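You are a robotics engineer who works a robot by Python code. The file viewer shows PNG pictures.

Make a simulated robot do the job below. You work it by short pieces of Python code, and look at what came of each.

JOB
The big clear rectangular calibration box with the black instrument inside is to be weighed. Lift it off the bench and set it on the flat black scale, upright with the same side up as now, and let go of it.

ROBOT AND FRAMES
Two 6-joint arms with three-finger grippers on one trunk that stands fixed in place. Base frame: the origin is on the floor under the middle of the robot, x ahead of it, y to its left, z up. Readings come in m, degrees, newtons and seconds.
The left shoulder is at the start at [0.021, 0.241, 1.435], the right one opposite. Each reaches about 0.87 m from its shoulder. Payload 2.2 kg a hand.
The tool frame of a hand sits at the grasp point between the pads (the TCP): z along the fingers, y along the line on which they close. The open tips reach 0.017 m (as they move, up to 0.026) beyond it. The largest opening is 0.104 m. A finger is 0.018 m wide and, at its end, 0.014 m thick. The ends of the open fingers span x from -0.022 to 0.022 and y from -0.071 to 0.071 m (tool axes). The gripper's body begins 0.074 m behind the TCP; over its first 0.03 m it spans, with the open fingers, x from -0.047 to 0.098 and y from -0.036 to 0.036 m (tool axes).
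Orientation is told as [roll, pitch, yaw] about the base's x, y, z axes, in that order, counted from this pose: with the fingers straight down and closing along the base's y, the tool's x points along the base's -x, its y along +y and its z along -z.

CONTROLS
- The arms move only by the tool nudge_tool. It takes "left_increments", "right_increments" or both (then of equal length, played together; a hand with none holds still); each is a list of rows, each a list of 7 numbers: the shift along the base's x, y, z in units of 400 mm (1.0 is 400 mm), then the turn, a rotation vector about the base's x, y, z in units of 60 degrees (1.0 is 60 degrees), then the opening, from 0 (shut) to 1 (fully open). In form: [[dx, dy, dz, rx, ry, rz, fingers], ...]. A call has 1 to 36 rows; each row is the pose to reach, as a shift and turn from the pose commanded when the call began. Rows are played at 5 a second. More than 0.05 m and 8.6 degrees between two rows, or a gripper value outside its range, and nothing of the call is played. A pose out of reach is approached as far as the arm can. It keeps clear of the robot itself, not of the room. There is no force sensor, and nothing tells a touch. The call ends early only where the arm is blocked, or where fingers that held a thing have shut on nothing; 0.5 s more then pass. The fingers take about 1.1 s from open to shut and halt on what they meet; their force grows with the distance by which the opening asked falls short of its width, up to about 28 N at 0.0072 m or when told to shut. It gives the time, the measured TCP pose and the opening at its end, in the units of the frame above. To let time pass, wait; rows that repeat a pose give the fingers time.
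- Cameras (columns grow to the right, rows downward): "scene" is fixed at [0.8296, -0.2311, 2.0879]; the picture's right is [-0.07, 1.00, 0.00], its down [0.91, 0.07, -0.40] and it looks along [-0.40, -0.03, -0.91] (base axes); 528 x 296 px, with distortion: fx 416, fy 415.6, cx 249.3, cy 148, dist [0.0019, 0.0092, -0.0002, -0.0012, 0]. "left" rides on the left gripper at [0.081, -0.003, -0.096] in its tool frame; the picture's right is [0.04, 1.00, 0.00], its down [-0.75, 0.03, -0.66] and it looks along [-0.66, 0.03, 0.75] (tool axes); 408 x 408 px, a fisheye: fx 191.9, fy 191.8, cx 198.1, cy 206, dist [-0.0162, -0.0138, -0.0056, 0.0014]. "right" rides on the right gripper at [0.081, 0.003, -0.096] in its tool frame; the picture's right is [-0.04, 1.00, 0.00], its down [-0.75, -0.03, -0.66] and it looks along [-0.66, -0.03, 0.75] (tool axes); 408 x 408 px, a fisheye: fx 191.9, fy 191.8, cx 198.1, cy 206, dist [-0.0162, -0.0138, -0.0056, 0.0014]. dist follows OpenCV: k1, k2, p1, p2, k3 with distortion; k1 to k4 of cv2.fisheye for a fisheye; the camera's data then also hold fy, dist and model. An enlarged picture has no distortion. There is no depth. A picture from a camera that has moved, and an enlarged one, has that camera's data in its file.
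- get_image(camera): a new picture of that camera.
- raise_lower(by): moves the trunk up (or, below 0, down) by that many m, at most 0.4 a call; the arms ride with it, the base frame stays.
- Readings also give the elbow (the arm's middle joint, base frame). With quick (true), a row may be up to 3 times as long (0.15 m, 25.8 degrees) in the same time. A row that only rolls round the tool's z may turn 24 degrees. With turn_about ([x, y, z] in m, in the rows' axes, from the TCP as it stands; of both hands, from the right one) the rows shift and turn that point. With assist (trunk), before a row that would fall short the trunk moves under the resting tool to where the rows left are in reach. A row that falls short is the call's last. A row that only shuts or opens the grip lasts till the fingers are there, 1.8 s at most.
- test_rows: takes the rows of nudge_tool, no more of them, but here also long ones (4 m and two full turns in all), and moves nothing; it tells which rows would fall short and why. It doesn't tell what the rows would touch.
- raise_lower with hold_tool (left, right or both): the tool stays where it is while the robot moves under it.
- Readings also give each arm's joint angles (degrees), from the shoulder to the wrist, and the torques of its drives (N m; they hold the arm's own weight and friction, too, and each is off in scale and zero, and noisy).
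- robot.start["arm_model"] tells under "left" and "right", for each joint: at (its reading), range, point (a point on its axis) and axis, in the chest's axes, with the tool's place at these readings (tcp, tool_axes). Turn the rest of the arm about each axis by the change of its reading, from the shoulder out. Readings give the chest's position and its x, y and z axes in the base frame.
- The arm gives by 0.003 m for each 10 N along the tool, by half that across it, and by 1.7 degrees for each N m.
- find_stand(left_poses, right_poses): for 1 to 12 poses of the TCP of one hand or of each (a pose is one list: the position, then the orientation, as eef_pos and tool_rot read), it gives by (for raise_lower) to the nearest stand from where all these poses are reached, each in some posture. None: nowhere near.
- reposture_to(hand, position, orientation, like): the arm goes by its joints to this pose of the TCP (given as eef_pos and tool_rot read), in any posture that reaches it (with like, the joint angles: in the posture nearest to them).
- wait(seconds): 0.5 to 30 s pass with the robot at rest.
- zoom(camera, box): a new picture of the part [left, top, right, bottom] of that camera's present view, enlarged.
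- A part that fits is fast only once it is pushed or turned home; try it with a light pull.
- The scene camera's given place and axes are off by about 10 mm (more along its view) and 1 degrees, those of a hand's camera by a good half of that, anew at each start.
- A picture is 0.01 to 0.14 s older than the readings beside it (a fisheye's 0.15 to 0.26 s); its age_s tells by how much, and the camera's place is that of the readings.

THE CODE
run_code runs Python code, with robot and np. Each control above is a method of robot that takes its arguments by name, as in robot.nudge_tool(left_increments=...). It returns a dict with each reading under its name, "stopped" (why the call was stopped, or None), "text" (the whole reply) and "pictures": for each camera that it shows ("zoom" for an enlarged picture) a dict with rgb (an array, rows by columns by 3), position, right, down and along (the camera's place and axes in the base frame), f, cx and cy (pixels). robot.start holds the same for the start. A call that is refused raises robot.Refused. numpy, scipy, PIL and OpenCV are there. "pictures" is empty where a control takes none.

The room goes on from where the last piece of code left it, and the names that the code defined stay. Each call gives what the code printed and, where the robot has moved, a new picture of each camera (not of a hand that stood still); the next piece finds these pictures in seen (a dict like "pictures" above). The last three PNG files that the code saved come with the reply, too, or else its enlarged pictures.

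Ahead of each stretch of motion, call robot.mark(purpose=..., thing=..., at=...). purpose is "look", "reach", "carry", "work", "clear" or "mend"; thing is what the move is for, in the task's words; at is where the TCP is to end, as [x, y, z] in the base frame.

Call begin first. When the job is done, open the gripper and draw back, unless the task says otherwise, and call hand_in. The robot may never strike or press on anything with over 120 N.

Request:
begin()

```text
The code runs in /workdir/runs/start0.
time_s: 0.0
left_eef_pos: [0.6155, 0.2412, 1.1517]
left_tool_rot: [0.0, 0.0, 0.0]
left_width: 0.104
left_joint angles: [53.9, 0.0, 0.0, 61.4, 0.0, -115.2, 0.0]
left_joint torques: [25.53, -0.2, 1.35, 5.47, -0.12, -0.26, -0.14]
left_elbow: [0.316, 0.2411, 1.2547]
right_eef_pos: [0.3059, -0.3782, 1.1531]
right_tool_rot: [0.0, 0.0, 0.1]
right_width: 0.1039
right_joint angles: [-27.1, 116.7, 0.0, 132.4, 88.9, -52.5, 49.3]
right_joint torques: [9.42, 10.91, -0.5, -0.65, 0.12, 0.01, 0.01]
right_elbow: [0.1192, -0.5465, 1.5581]
trunk travel left (down, up): [-0.627, 0.115]
chest position: [0.0012, -0.0003, 1.4339]
chest axes: [[1.0, -0.0002, -0.0032], [0.0002, 1.0, 0.0001], [0.0032, -0.0001, 1.0]]
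at 0 s; pictures: scene, right, left
```

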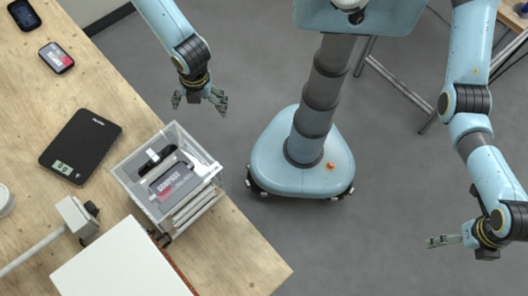

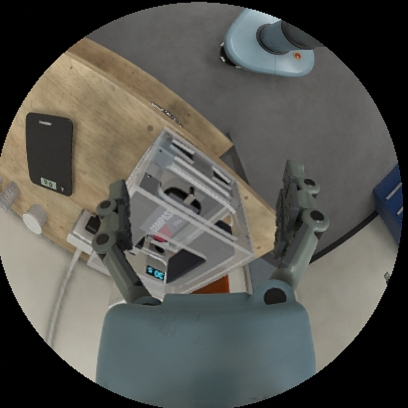

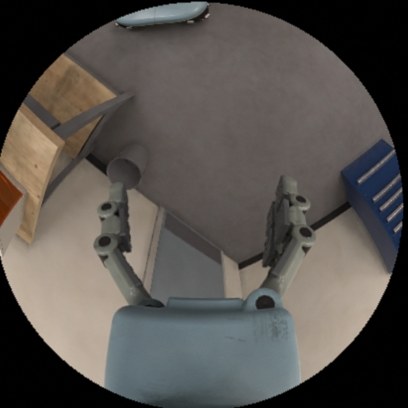

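```python
from PIL import Image
import pickle
print(robot.start.keys())
print(robot.start['arm_model'])
for k,v in robot.start['pictures'].items():
    print(k,{a:b for a,b in v.items() if a!='rgb'})
z1=robot.zoom(camera='scene',box=[95,110,245,255])
z2=robot.zoom(camera='right',box=[110,115,290,295])
z3=robot.zoom(camera='scene',box=[0,70,180,270])
for z in (z1,z2,z3):
    p=z['pictures']['zoom'];print(p['rgb'].shape,{a:b for a,b in p.items() if a!='rgb'})
```

```text
dict_keys(['stopped', 'text', 'time_s', 'left_eef_pos', 'left_tool_rot', 'left_width', 'left_joint angles', 'left_joint torques', 'left_elbow', 'right_eef_pos', 'right_tool_rot', 'right_width', 'right_joint angles', 'right_joint torques', 'right_elbow', 'trunk travel left (down, up)', 'chest position', 'chest axes', 'pictures', 'arm_model'])
{'left': {'at': [53.91, 0.0, 0.0, 61.45, 0.0, -115.17, 0.0], 'range': [[-66.0, 170.0], [-23.0, 147.0], [0.0, 0.0], [2.0, 144.0], [-164.0, 164.0], [-115.0, 115.0], [-172.0, 172.0]], 'point': [[0.0194, 0.1704, 0.0002], [0.0194, 0.2414, 0.0002], [0.1027, 0.2413, -0.0604], [0.3148, 0.2413, -0.1772], [0.4194, 0.2413, -0.1612], [0.614, 0.2413, -0.0689], [0.6142, 0.2413, -0.1239]], 'axis': [[0.0, -1.0, 0.0001], [0.5887, 0.0001, 0.8084], [0.0, 0.0, 0.0], [0.0, -1.0, 0.0001], [-0.9034, -0.0001, -0.4287], [0.0, -1.0, 0.0001], [-0.0038, 0.0001, 1.0]], 'slides': [False, False, False, False, False, False, False], 'tcp': [0.6148, 0.2413, -0.2811], 'tool_axes': [[-1.0, 0.0, -0.0038], [0.0, 1.0, -0.0001], [0.0038, -0.0001, -1.0]]}, 'right': {'at': [-27.15, 116.66, 0.0, 132.35, 88.94, -52.54, 49.33], 'range': [[-66.0, 170.0], [-23.0, 147.0], [0.0, 0.0], [2.0, 144.0], [-164.0, 164.0], [-115.0, 115.0], [-172.0, 172.0]], 'point': [[0.0194, -0.17, 0.0003], [0.0194, -0.241, 0.0003], [0.0405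, -0.333, 0.0414], [0.1167, -0.5477, 0.1235], [0.1923, -0.5068, 0.0617], [0.3043, -0.3771, -0.0689], [0.3045, -0.3771, -0.1239]], 'axis': [[0.0, -1.0, 0.0001], [-0.89, 0.0001, 0.456], [0.0, 0.0, 0.0], [0.4075, 0.4489, 0.7953], [0.5199, 0.602, -0.6061], [0.7582, -0.652, 0.0027], [0.0038, 0.0002, -1.0]], 'slides': [False, False, False, False, False, False, False], 'tcp': [0.3051, -0.377, -0.281], 'tool_axes': [[-1.0, 0.0005, -0.0038], [0.0005, 1.0, 0.0002], [0.0038, 0.0002, -1.0]]}}
scene {'position': array([ 0.8296, -0.2311,  2.0879]), 'right': array([-0.0713,  0.9975,  0.    ]), 'down': array([ 0.9123,  0.0652, -0.4043]), 'along': array([-0.4033, -0.0288, -0.9146]), 'f': 416.0, 'cx': 249.3, 'cy': 148.0, 'fy': 415.6, 'dist': array([ 0.0019,  0.0092, -0.0002, -0.0012,  0.    ]), 'model': 'radial', 'age_s': 0.107}
right {'position': array([ 0.2233, -0.3737,  1.2476]), 'right': array([ 0.0405,  0.9992, -0.    ]), 'down': array([ 0.7542, -0.0305,  0.6559]), 'along': array([ 0.6553, -0.0266, -0.7549]), 'f': 191.9, 'cx': 198.1, 'cy': 206.0, 'fy': 191.8, 'dist': array([-0.0162, -0.0138, -0.0056,  0.0014]), 'model': 'fisheye', 'age_s': 0.18}
left {'position': array([0.5337, 0.238 , 1.2489]), 'right': array([-0.0385,  0.9993,  0.0017]), 'down': array([0.7534, 0.0279, 0.6569]), 'along': array([ 0.6564,  0.0266, -0.7539]), 'f': 191.9, 'cx': 198.1, 'cy': 206.0, 'fy': 191.8, 'dist': array([-0.0162, -0.0138, -0.0056,  0.0014]), 'model': 'fisheye', 'age_s': 0.216}
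(296, 528, 3) {'position': array([ 0.8296, -0.2311,  2.0879]), 'right': array([-0.0713,  0.9975,  0.    ]), 'down': array([ 0.9123,  0.0652, -0.4043]), 'along': array([-0.4033, -0.0288, -0.9146]), 'f': 849.5, 'cx': 425.5, 'cy': 77.5, 'age_s': 0.107}
(408, 408, 3) {'position': array([ 0.2233, -0.3737,  1.2476]), 'right': array([ 0.0405,  0.9992, -0.    ]), 'down': array([ 0.7542, -0.0305,  0.6559]), 'along': array([ 0.6553, -0.0266, -0.7549]), 'f': 362.2, 'cx': 198.6, 'cy': 206.6, 'age_s': 0.18}
(296, 528, 3) {'position': array([ 0.8296, -0.2311,  2.0879]), 'right': array([-0.0713,  0.9975,  0.    ]), 'down': array([ 0.9123,  0.0652, -0.4043]), 'along': array([-0.4033, -0.0288, -0.9146]), 'f': 615.8, 'cx': 415.5, 'cy': 115.4, 'age_s': 0.107}
at 0 s; pictures: 002_zoom.png, 003_zoom.png, 004_zoom.png
```

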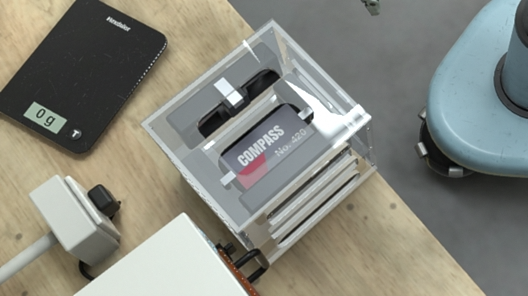

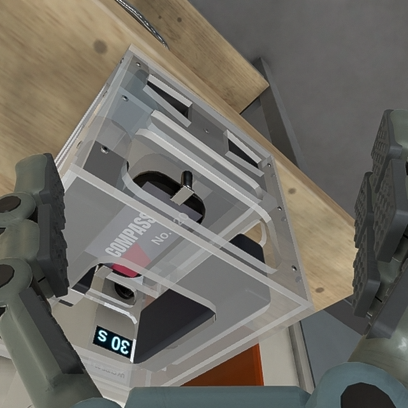

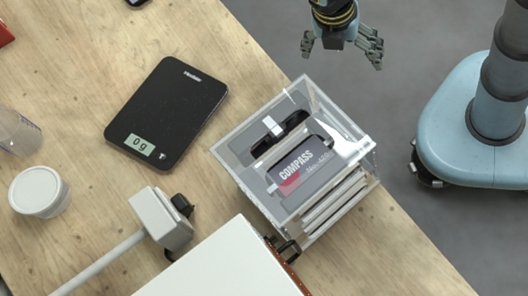

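```python
def Z(cam,box,name,scale=2):
    z=robot.zoom(camera=cam,box=box)['pictures']['zoom']
    im=Image.fromarray(z['rgb']); im=im.resize((im.width*scale,im.height*scale),Image.LANCZOS); im.save(name)
    print(name,{a:b for a,b in z.items() if a in('f','cx','cy')})
    return z
za=Z('scene',[105,115,230,185],'za.png')
zb=Z('scene',[105,175,230,245],'zb.png')
zc=Z('right',[110,115,270,295],'zc.png',3)
```

```text
za.png {'f': 1758.0, 'cx': 609.0, 'cy': 139.5}
zb.png {'f': 1760.1, 'cx': 609.4, 'cy': -114.6}
zc.png {'f': 365.4, 'cx': 224.7, 'cy': 206.5}
at 0 s; pictures: za.png, zb.png, zc.png
```

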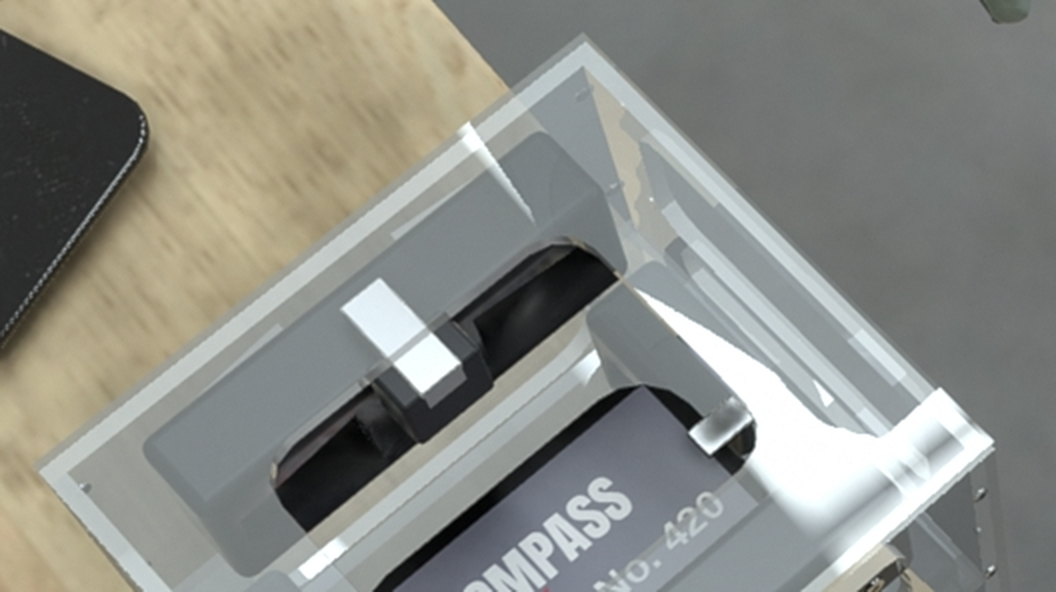

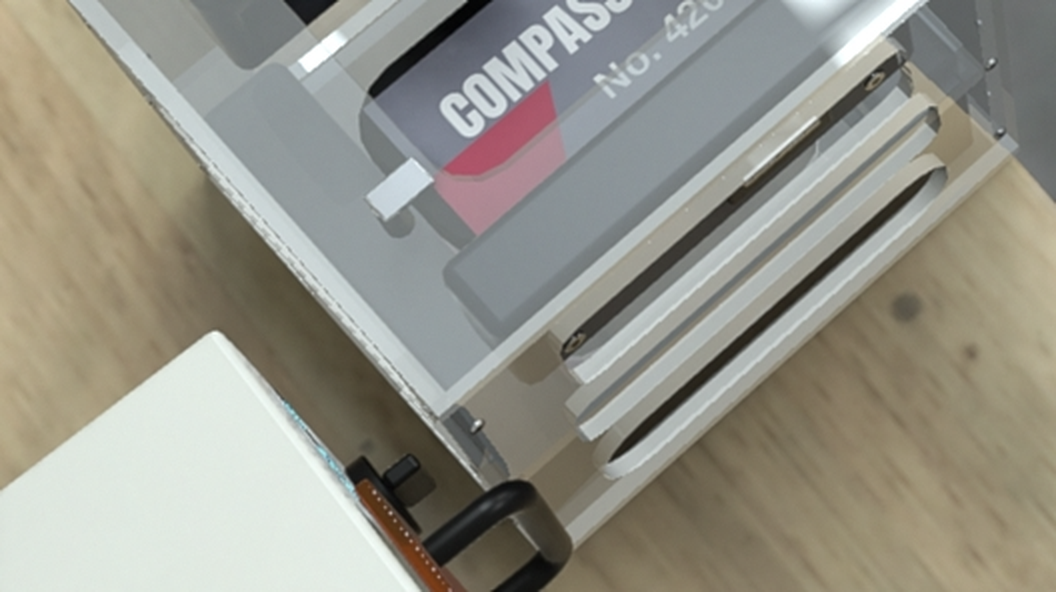

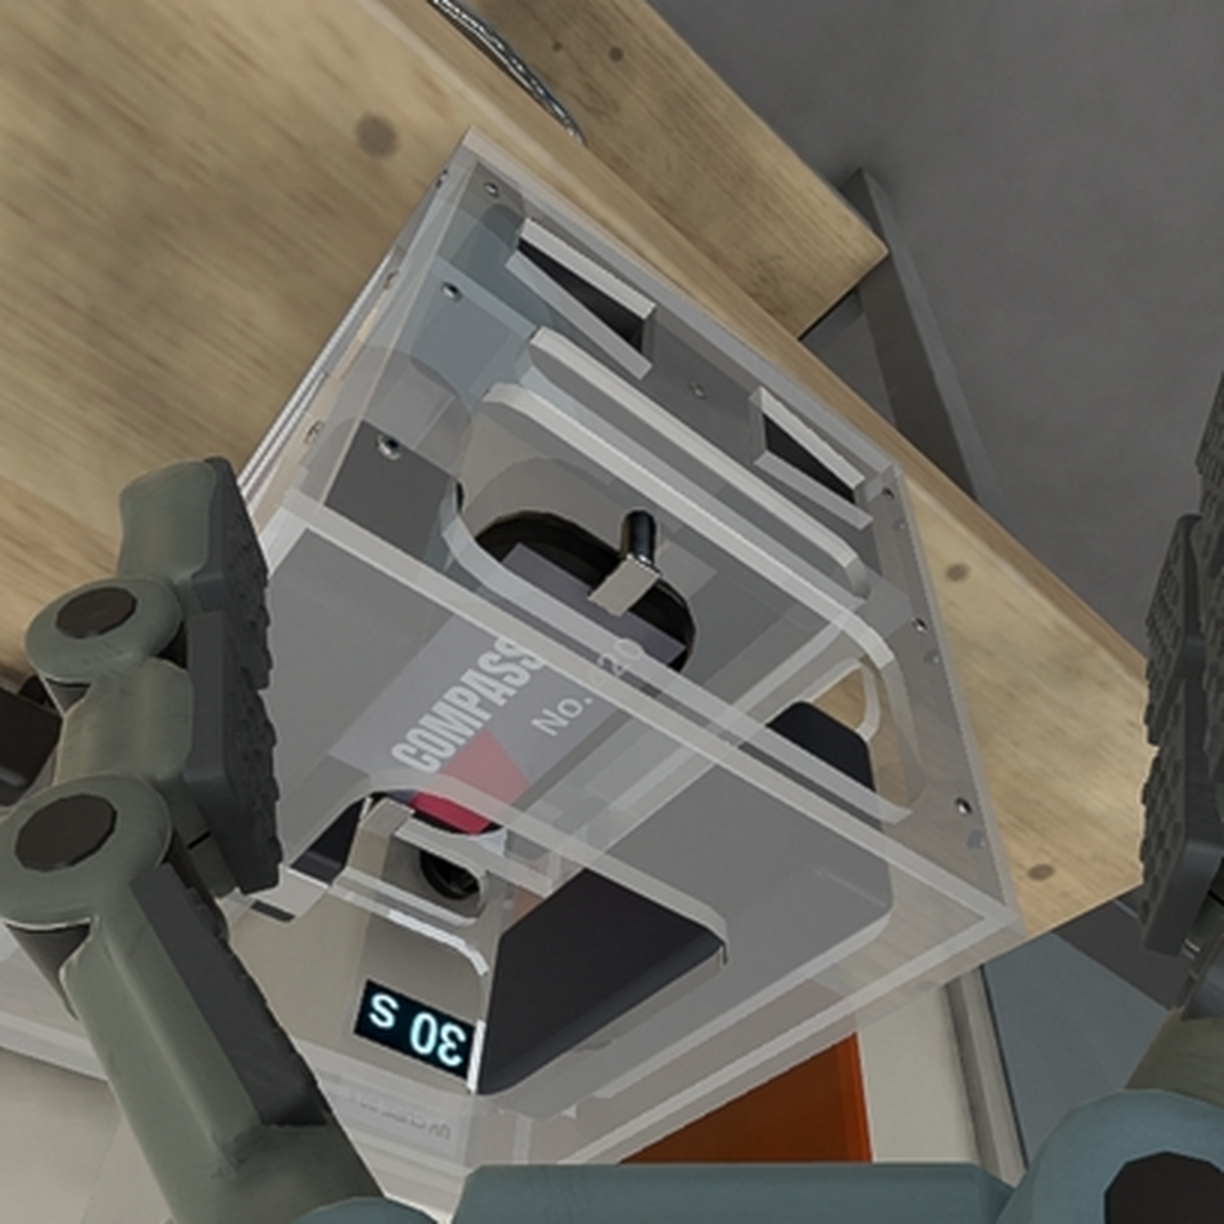

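```python
def ray(p,u,v,s=1):
    u=(u+0.5)/s-0.5; v=(v+0.5)/s-0.5
    if p.get('model')=='fisheye':
        import cv2
        K=np.array([[p['f'],0,p['cx']],[0,p['fy'],p['cy']],[0,0,1]])
        xy=cv2.fisheye.undistortPoints(np.array([[[u,v]]],float),K,np.array(p['dist'],float))[0,0]
    else:
        xy=[(u-p['cx'])/p['f'],(v-p['cy'])/p['f']]
    d=p['along']+xy[0]*p['right']+xy[1]*p['down']
    return np.array(p['position']),d/np.linalg.norm(d)
def tri(*rs):
    A=np.zeros((3,3));b=np.zeros(3)
    for o,d in rs:
        M=np.eye(3)-np.outer(d,d);A+=M;b+=M@o
    x=np.linalg.solve(A,b)
    return x,[round(float(np.linalg.norm(np.cross(x-o,d))),4) for o,d in rs]
def onz(r,z):
    o,d=r;return o+d*(z-o[2])/d[2]
np.set_printoptions(precision=4,suppress=True)
print('T1',tri(ray(za,583,35,2),ray(zc,288,492,3)))
print('T2',tri(ray(za,994,442,2),ray(zc,1022,915,3)))
print('B2',tri(ray(zb,1017,147,2),ray(zc,901,465,3)))
zd=Z('right',[10,90,130,210],'zd.png',2)
ze=Z('scene',[20,100,140,190],'ze.png',2)
zf=Z('right',[60,190,300,320],'zf.png',3)
```

```text
T1 (array([ 0.3254, -0.4571,  1.0947]), [0.0132, 0.0132])
T2 (array([ 0.4484, -0.314 ,  1.1001]), [0.0124, 0.0124])
B2 (array([ 0.4523, -0.3142,  0.9053]), [0.0153, 0.0153])
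zd.png {'f': 187.3, 'cx': 401.4, 'cy': 401.4}
ze.png {'f': 1368.6, 'cx': 819.4, 'cy': 157.8}
zf.png {'f': 225.5, 'cx': 249.5, 'cy': 112.5}
at 0 s; pictures: zd.png, ze.png, zf.png
```

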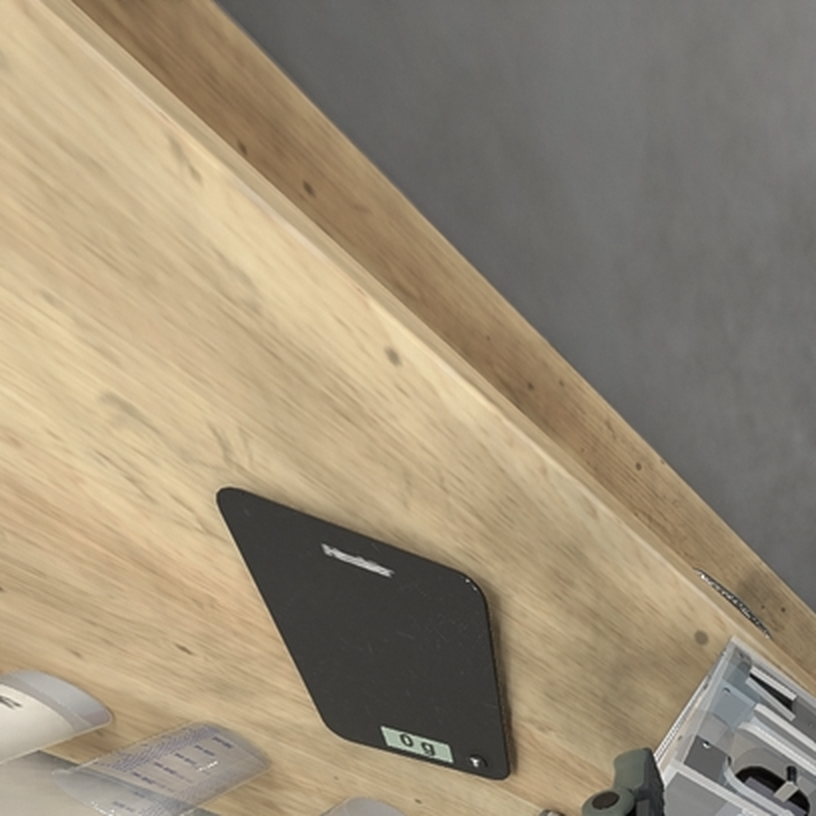

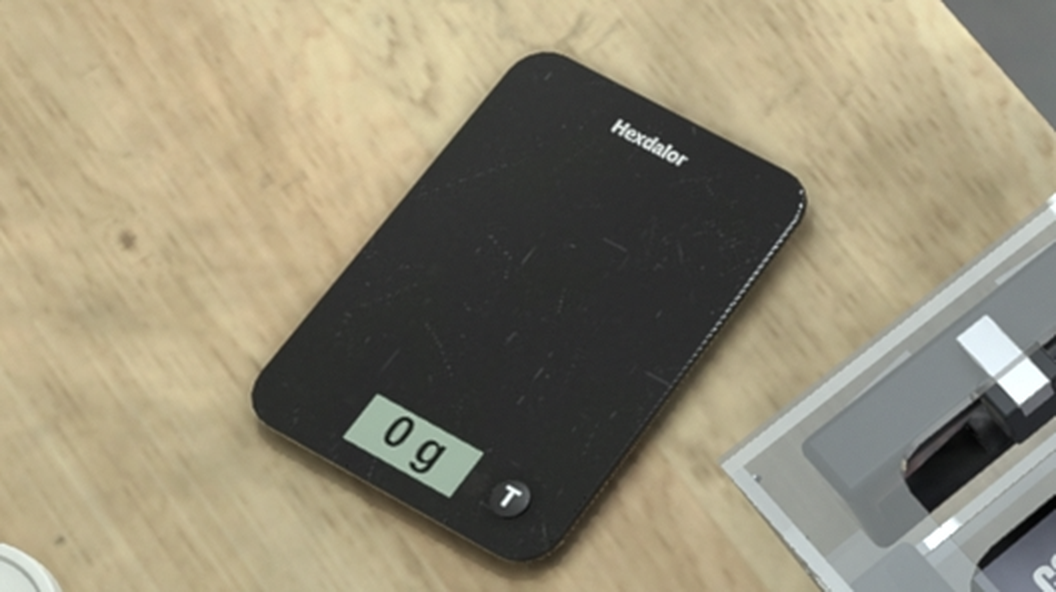

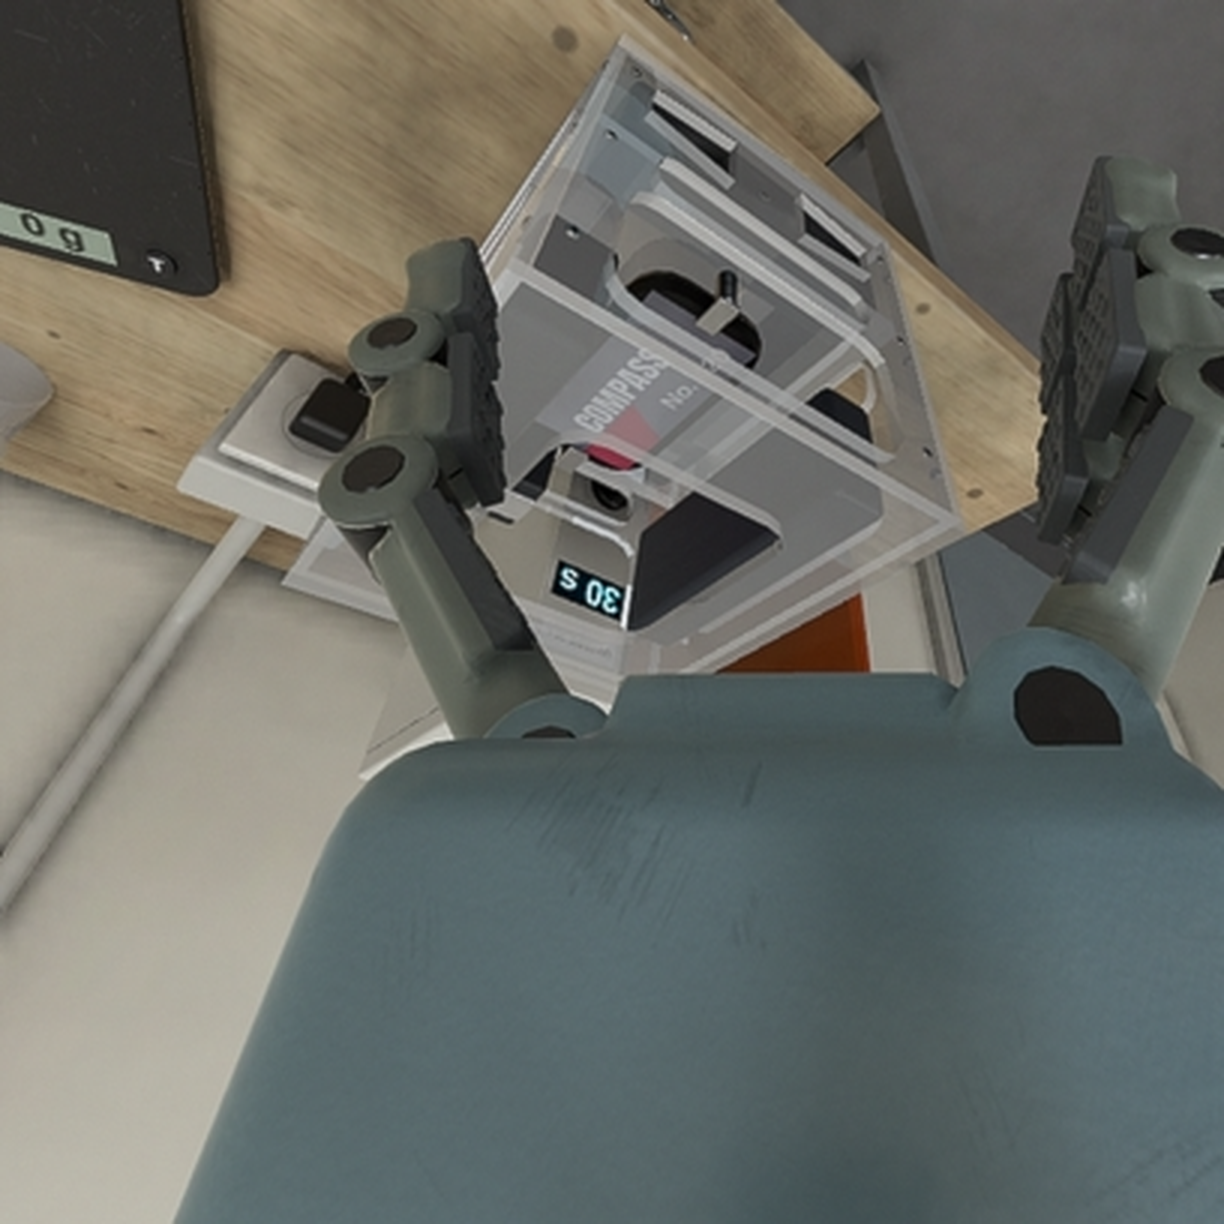

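```python
import cv2
def mosaic(cam,box,nx,ny,fout,name):
    # stitch enlarged pictures into one pinhole picture
    l,t,r,b=box; zs=[]
    for i in range(nx):
        for j in range(ny):
            bb=[l+(r-l)*i/nx-2,t+(b-t)*j/ny-2,l+(r-l)*(i+1)/nx+2,t+(b-t)*(j+1)/ny+2]
            zs.append(robot.zoom(camera=cam,box=[int(round(x)) for x in bb])['pictures']['zoom'])
    x0=min(-z['cx']/z['f'] for z in zs);x1=max((z['rgb'].shape[1]-z['cx'])/z['f'] for z in zs)
    y0=min(-z['cy']/z['f'] for z in zs);y1=max((z['rgb'].shape[0]-z['cy'])/z['f'] for z in zs)
    W=int((x1-x0)*fout);H=int((y1-y0)*fout)
    out=np.zeros((H,W,3),np.uint8)
    cx=-x0*fout;cy=-y0*fout
    for z in sorted(zs,key=lambda z:z['f']):
        s=fout/z['f'];M=np.array([[s,0,cx-s*z['cx']],[0,s,cy-s*z['cy']]])
        w=cv2.warpAffine(z['rgb'],M,(W,H),flags=cv2.INTER_CUBIC,borderMode=cv2.BORDER_REPLICATE)
        m=cv2.warpAffine(np.ones(z['rgb'].shape[:2],np.uint8),M,(W,H),flags=cv2.INTER_NEAREST)
        out[m>0]=w[m>0]
    p=dict(zs[0]);p.update(rgb=out,f=fout,cx=cx,cy=cy)
    Image.fromarray(out).save(name);print(name,out.shape,cx,cy)
    return p
ms=mosaic('scene',[100,112,240,252],2,3,2800,'ms.png')
mr=mosaic('right',[110,120,265,300],3,3,1200,'mr.png')
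```

```text
ms.png (969, 1082, 3) 1073.9630764136105 255.56751386704198
mr.png (1384, 1251, 3) 712.7771232729999 655.2510009239297
at 0 s; pictures: ms.png, mr.png
```

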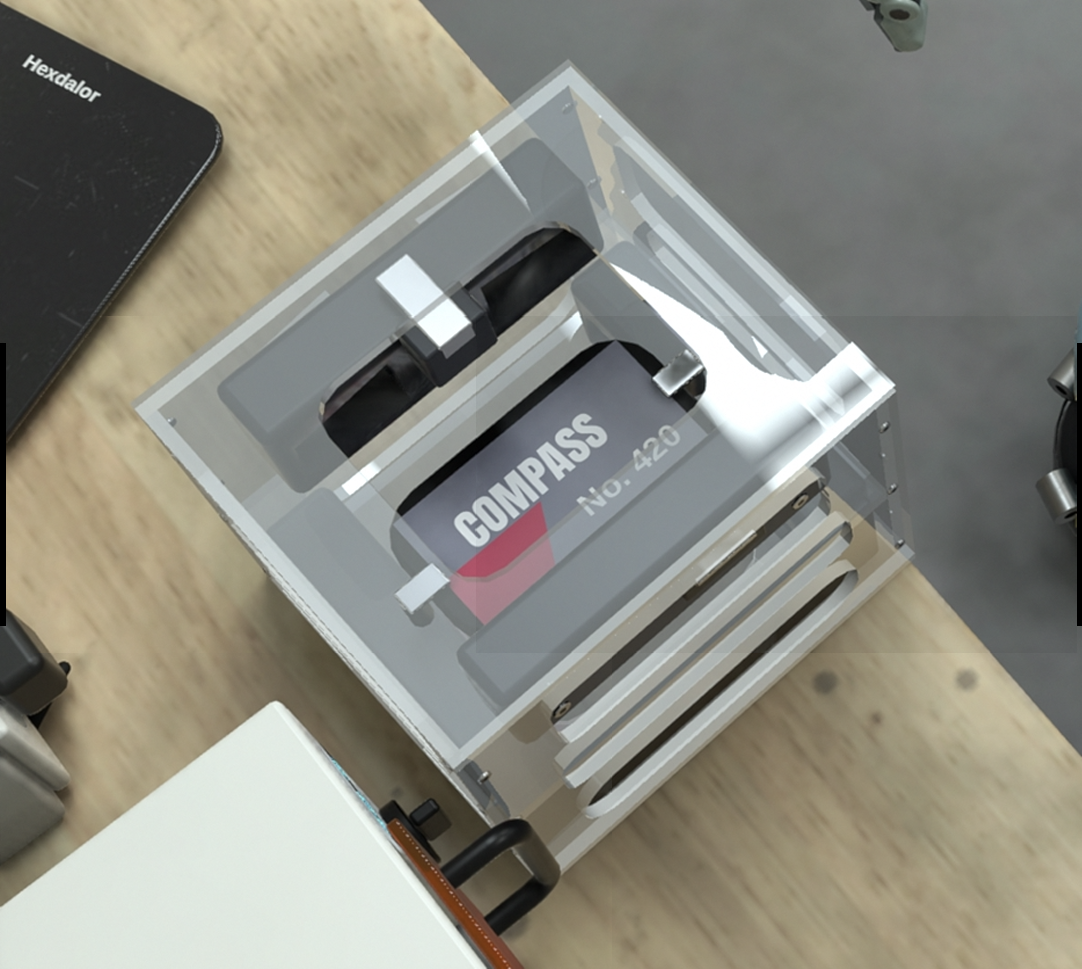

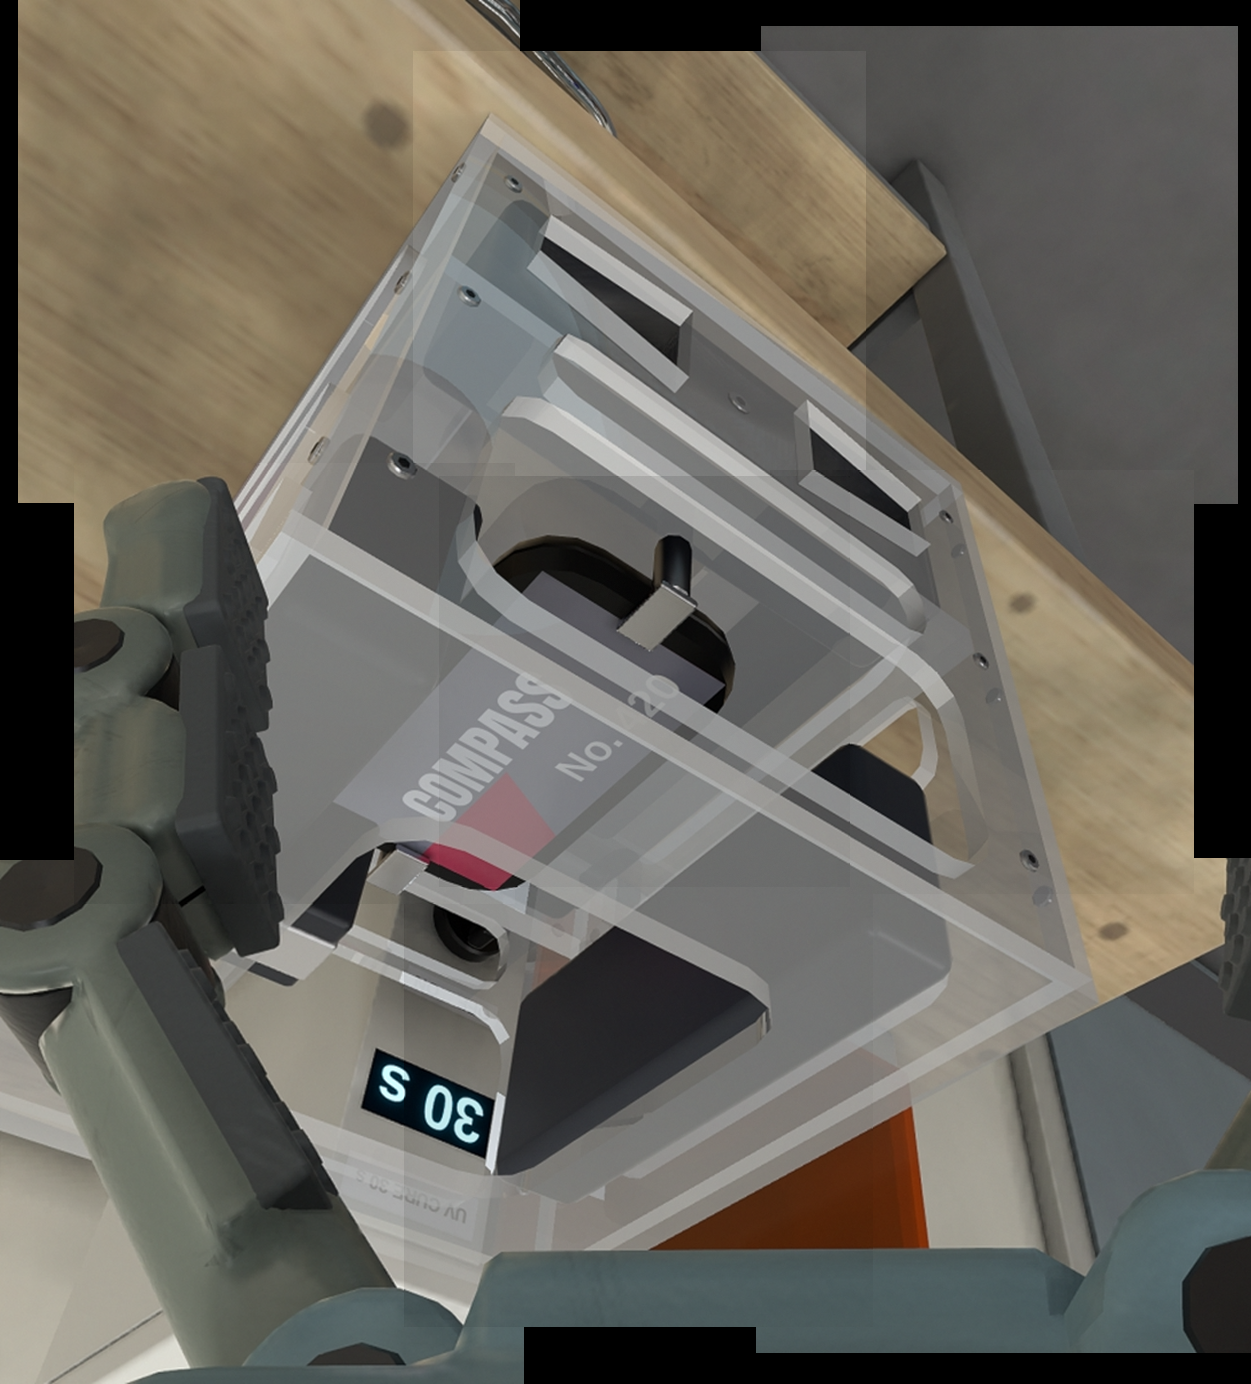

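```python
zg=Z('scene',[155,70,245,122],'zg.png',2)
zh=Z('scene',[420,212,510,264],'zh.png',2)
zi=Z('right',[215,5,325,90],'zi.png',2)
```

```text
zg.png {'f': 2368.0, 'cx': 544.2, 'cy': 444.2}
zh.png {'f': 2364.2, 'cx': -962.2, 'cy': -363.9}
zi.png {'f': 199.7, 'cx': -20.5, 'cy': 428.2}
at 0 s; pictures: zg.png, zh.png, zi.png
```

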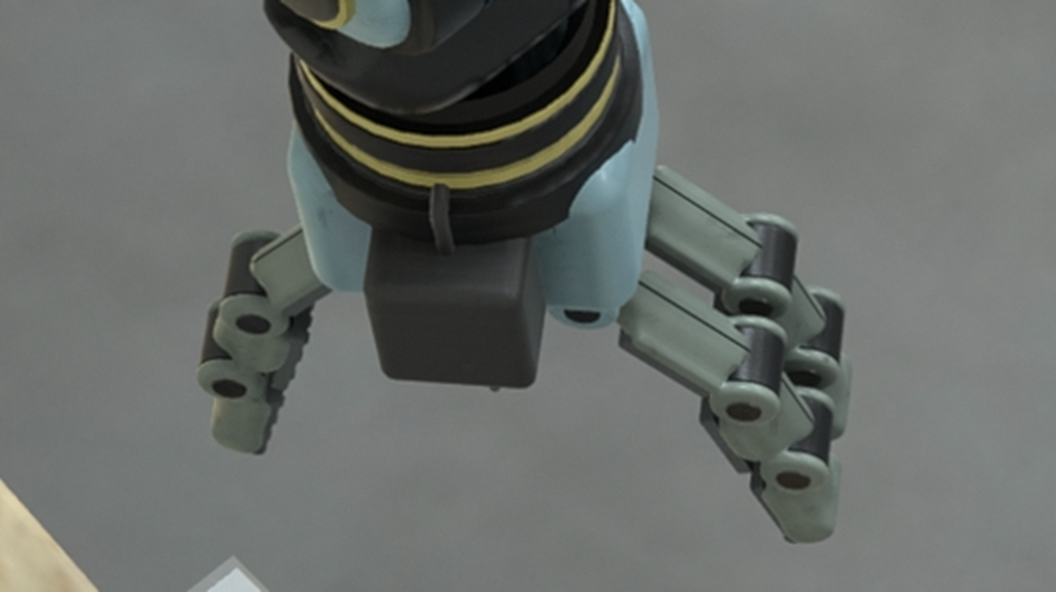

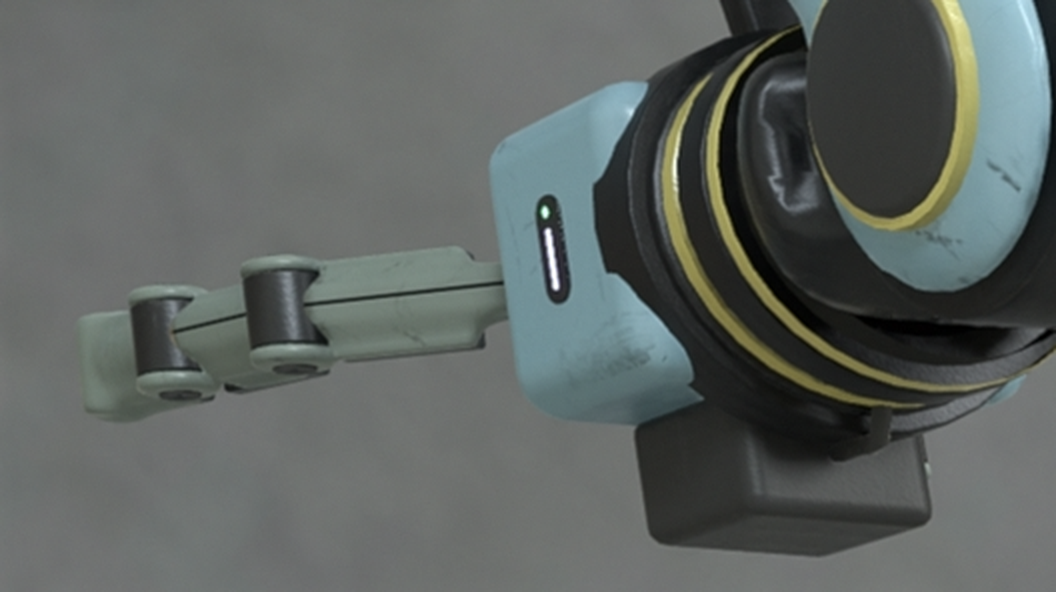

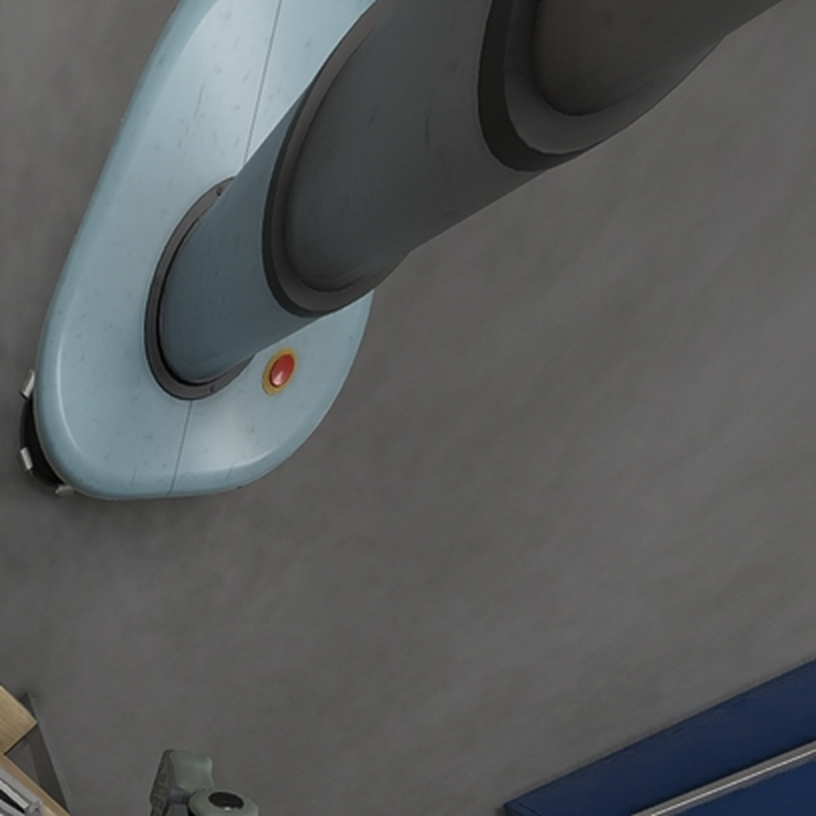

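```python
zj=Z('scene',[240,130,370,205],'zj.png',2)
zk=Z('right',[20,105,90,200],'zk.png',2)
zl=Z('left',[0,50,140,250],'zl.png',2)
```

```text
zj.png {'f': 1639.9, 'cx': 44.1, 'cy': 71.1}
zk.png {'f': 193.5, 'cx': 414.7, 'cy': 414.7}
zl.png {'f': 158.0, 'cx': 338.6, 'cy': 338.6}
at 0 s; pictures: zj.png, zk.png, zl.png
```

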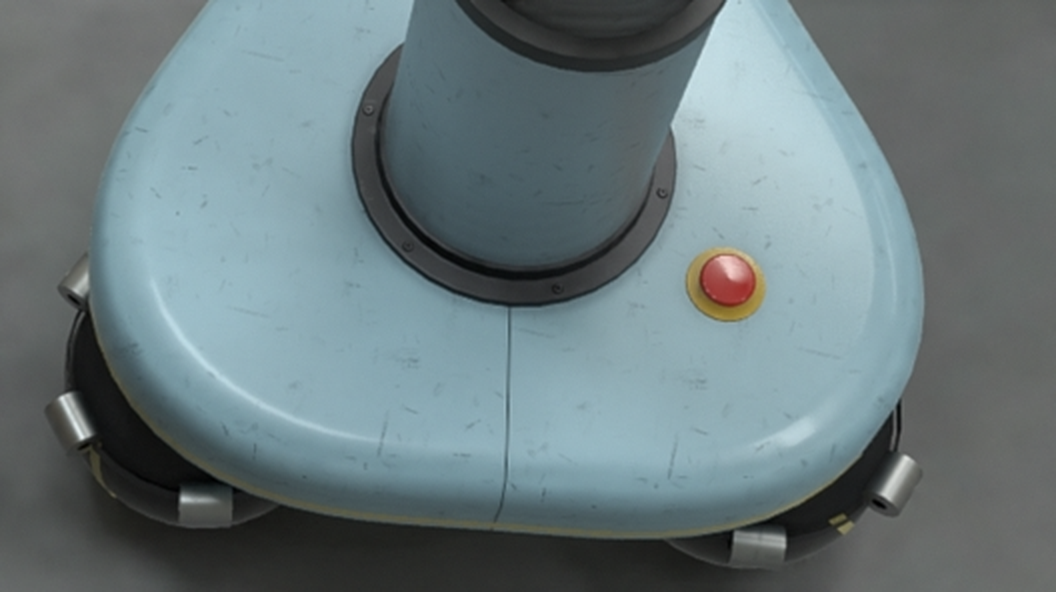

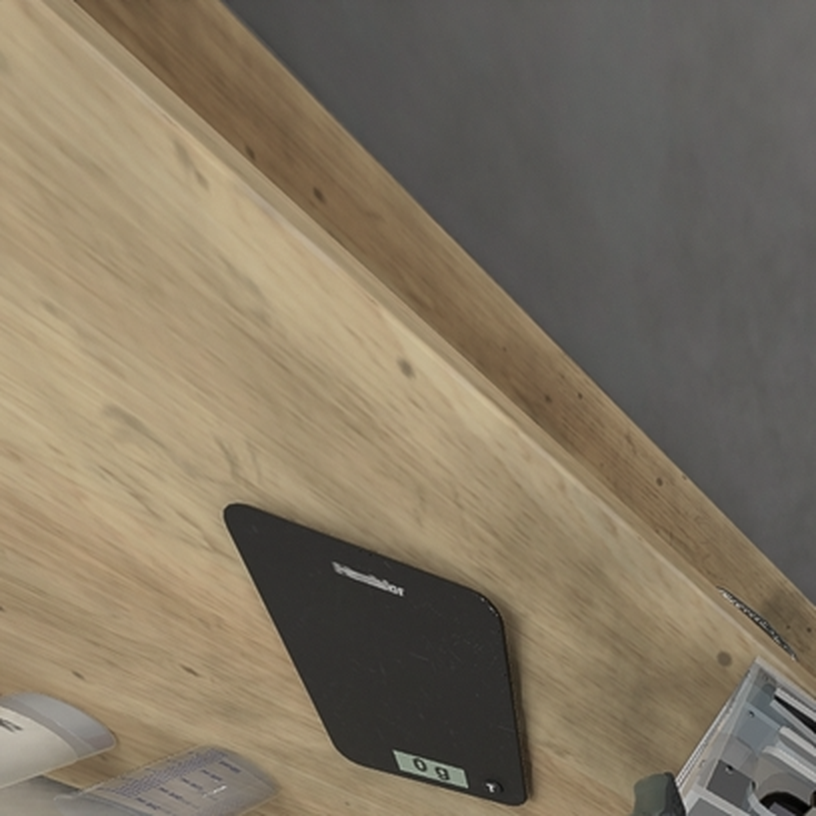

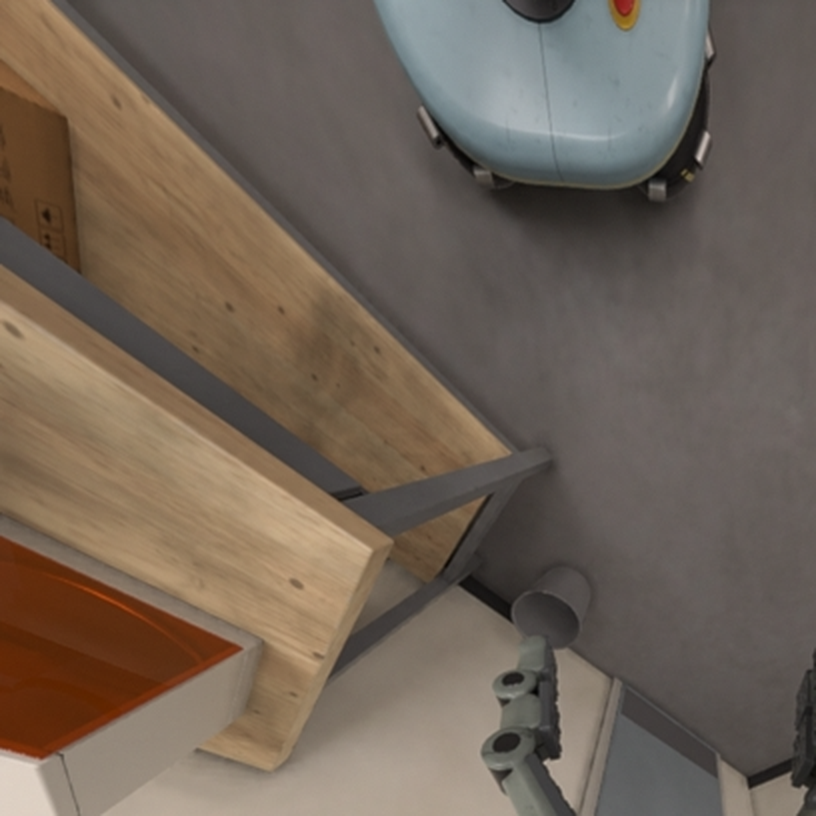

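```python
zm=Z('right',[255,150,345,260],'zm.png',2)
zn=Z('scene',[180,200,310,296],'zn.png',2)
zo=Z('left',[0,150,60,230],'zo.png',2)
```

```text
zm.png {'f': 528.0, 'cx': -149.9, 'cy': 207.9}
zn.png {'f': 1282.1, 'cx': 276.9, 'cy': -160.4}
zo.png {'f': 171.8, 'cx': 368.3, 'cy': 368.3}
at 0 s; pictures: zm.png, zn.png, zo.png
```

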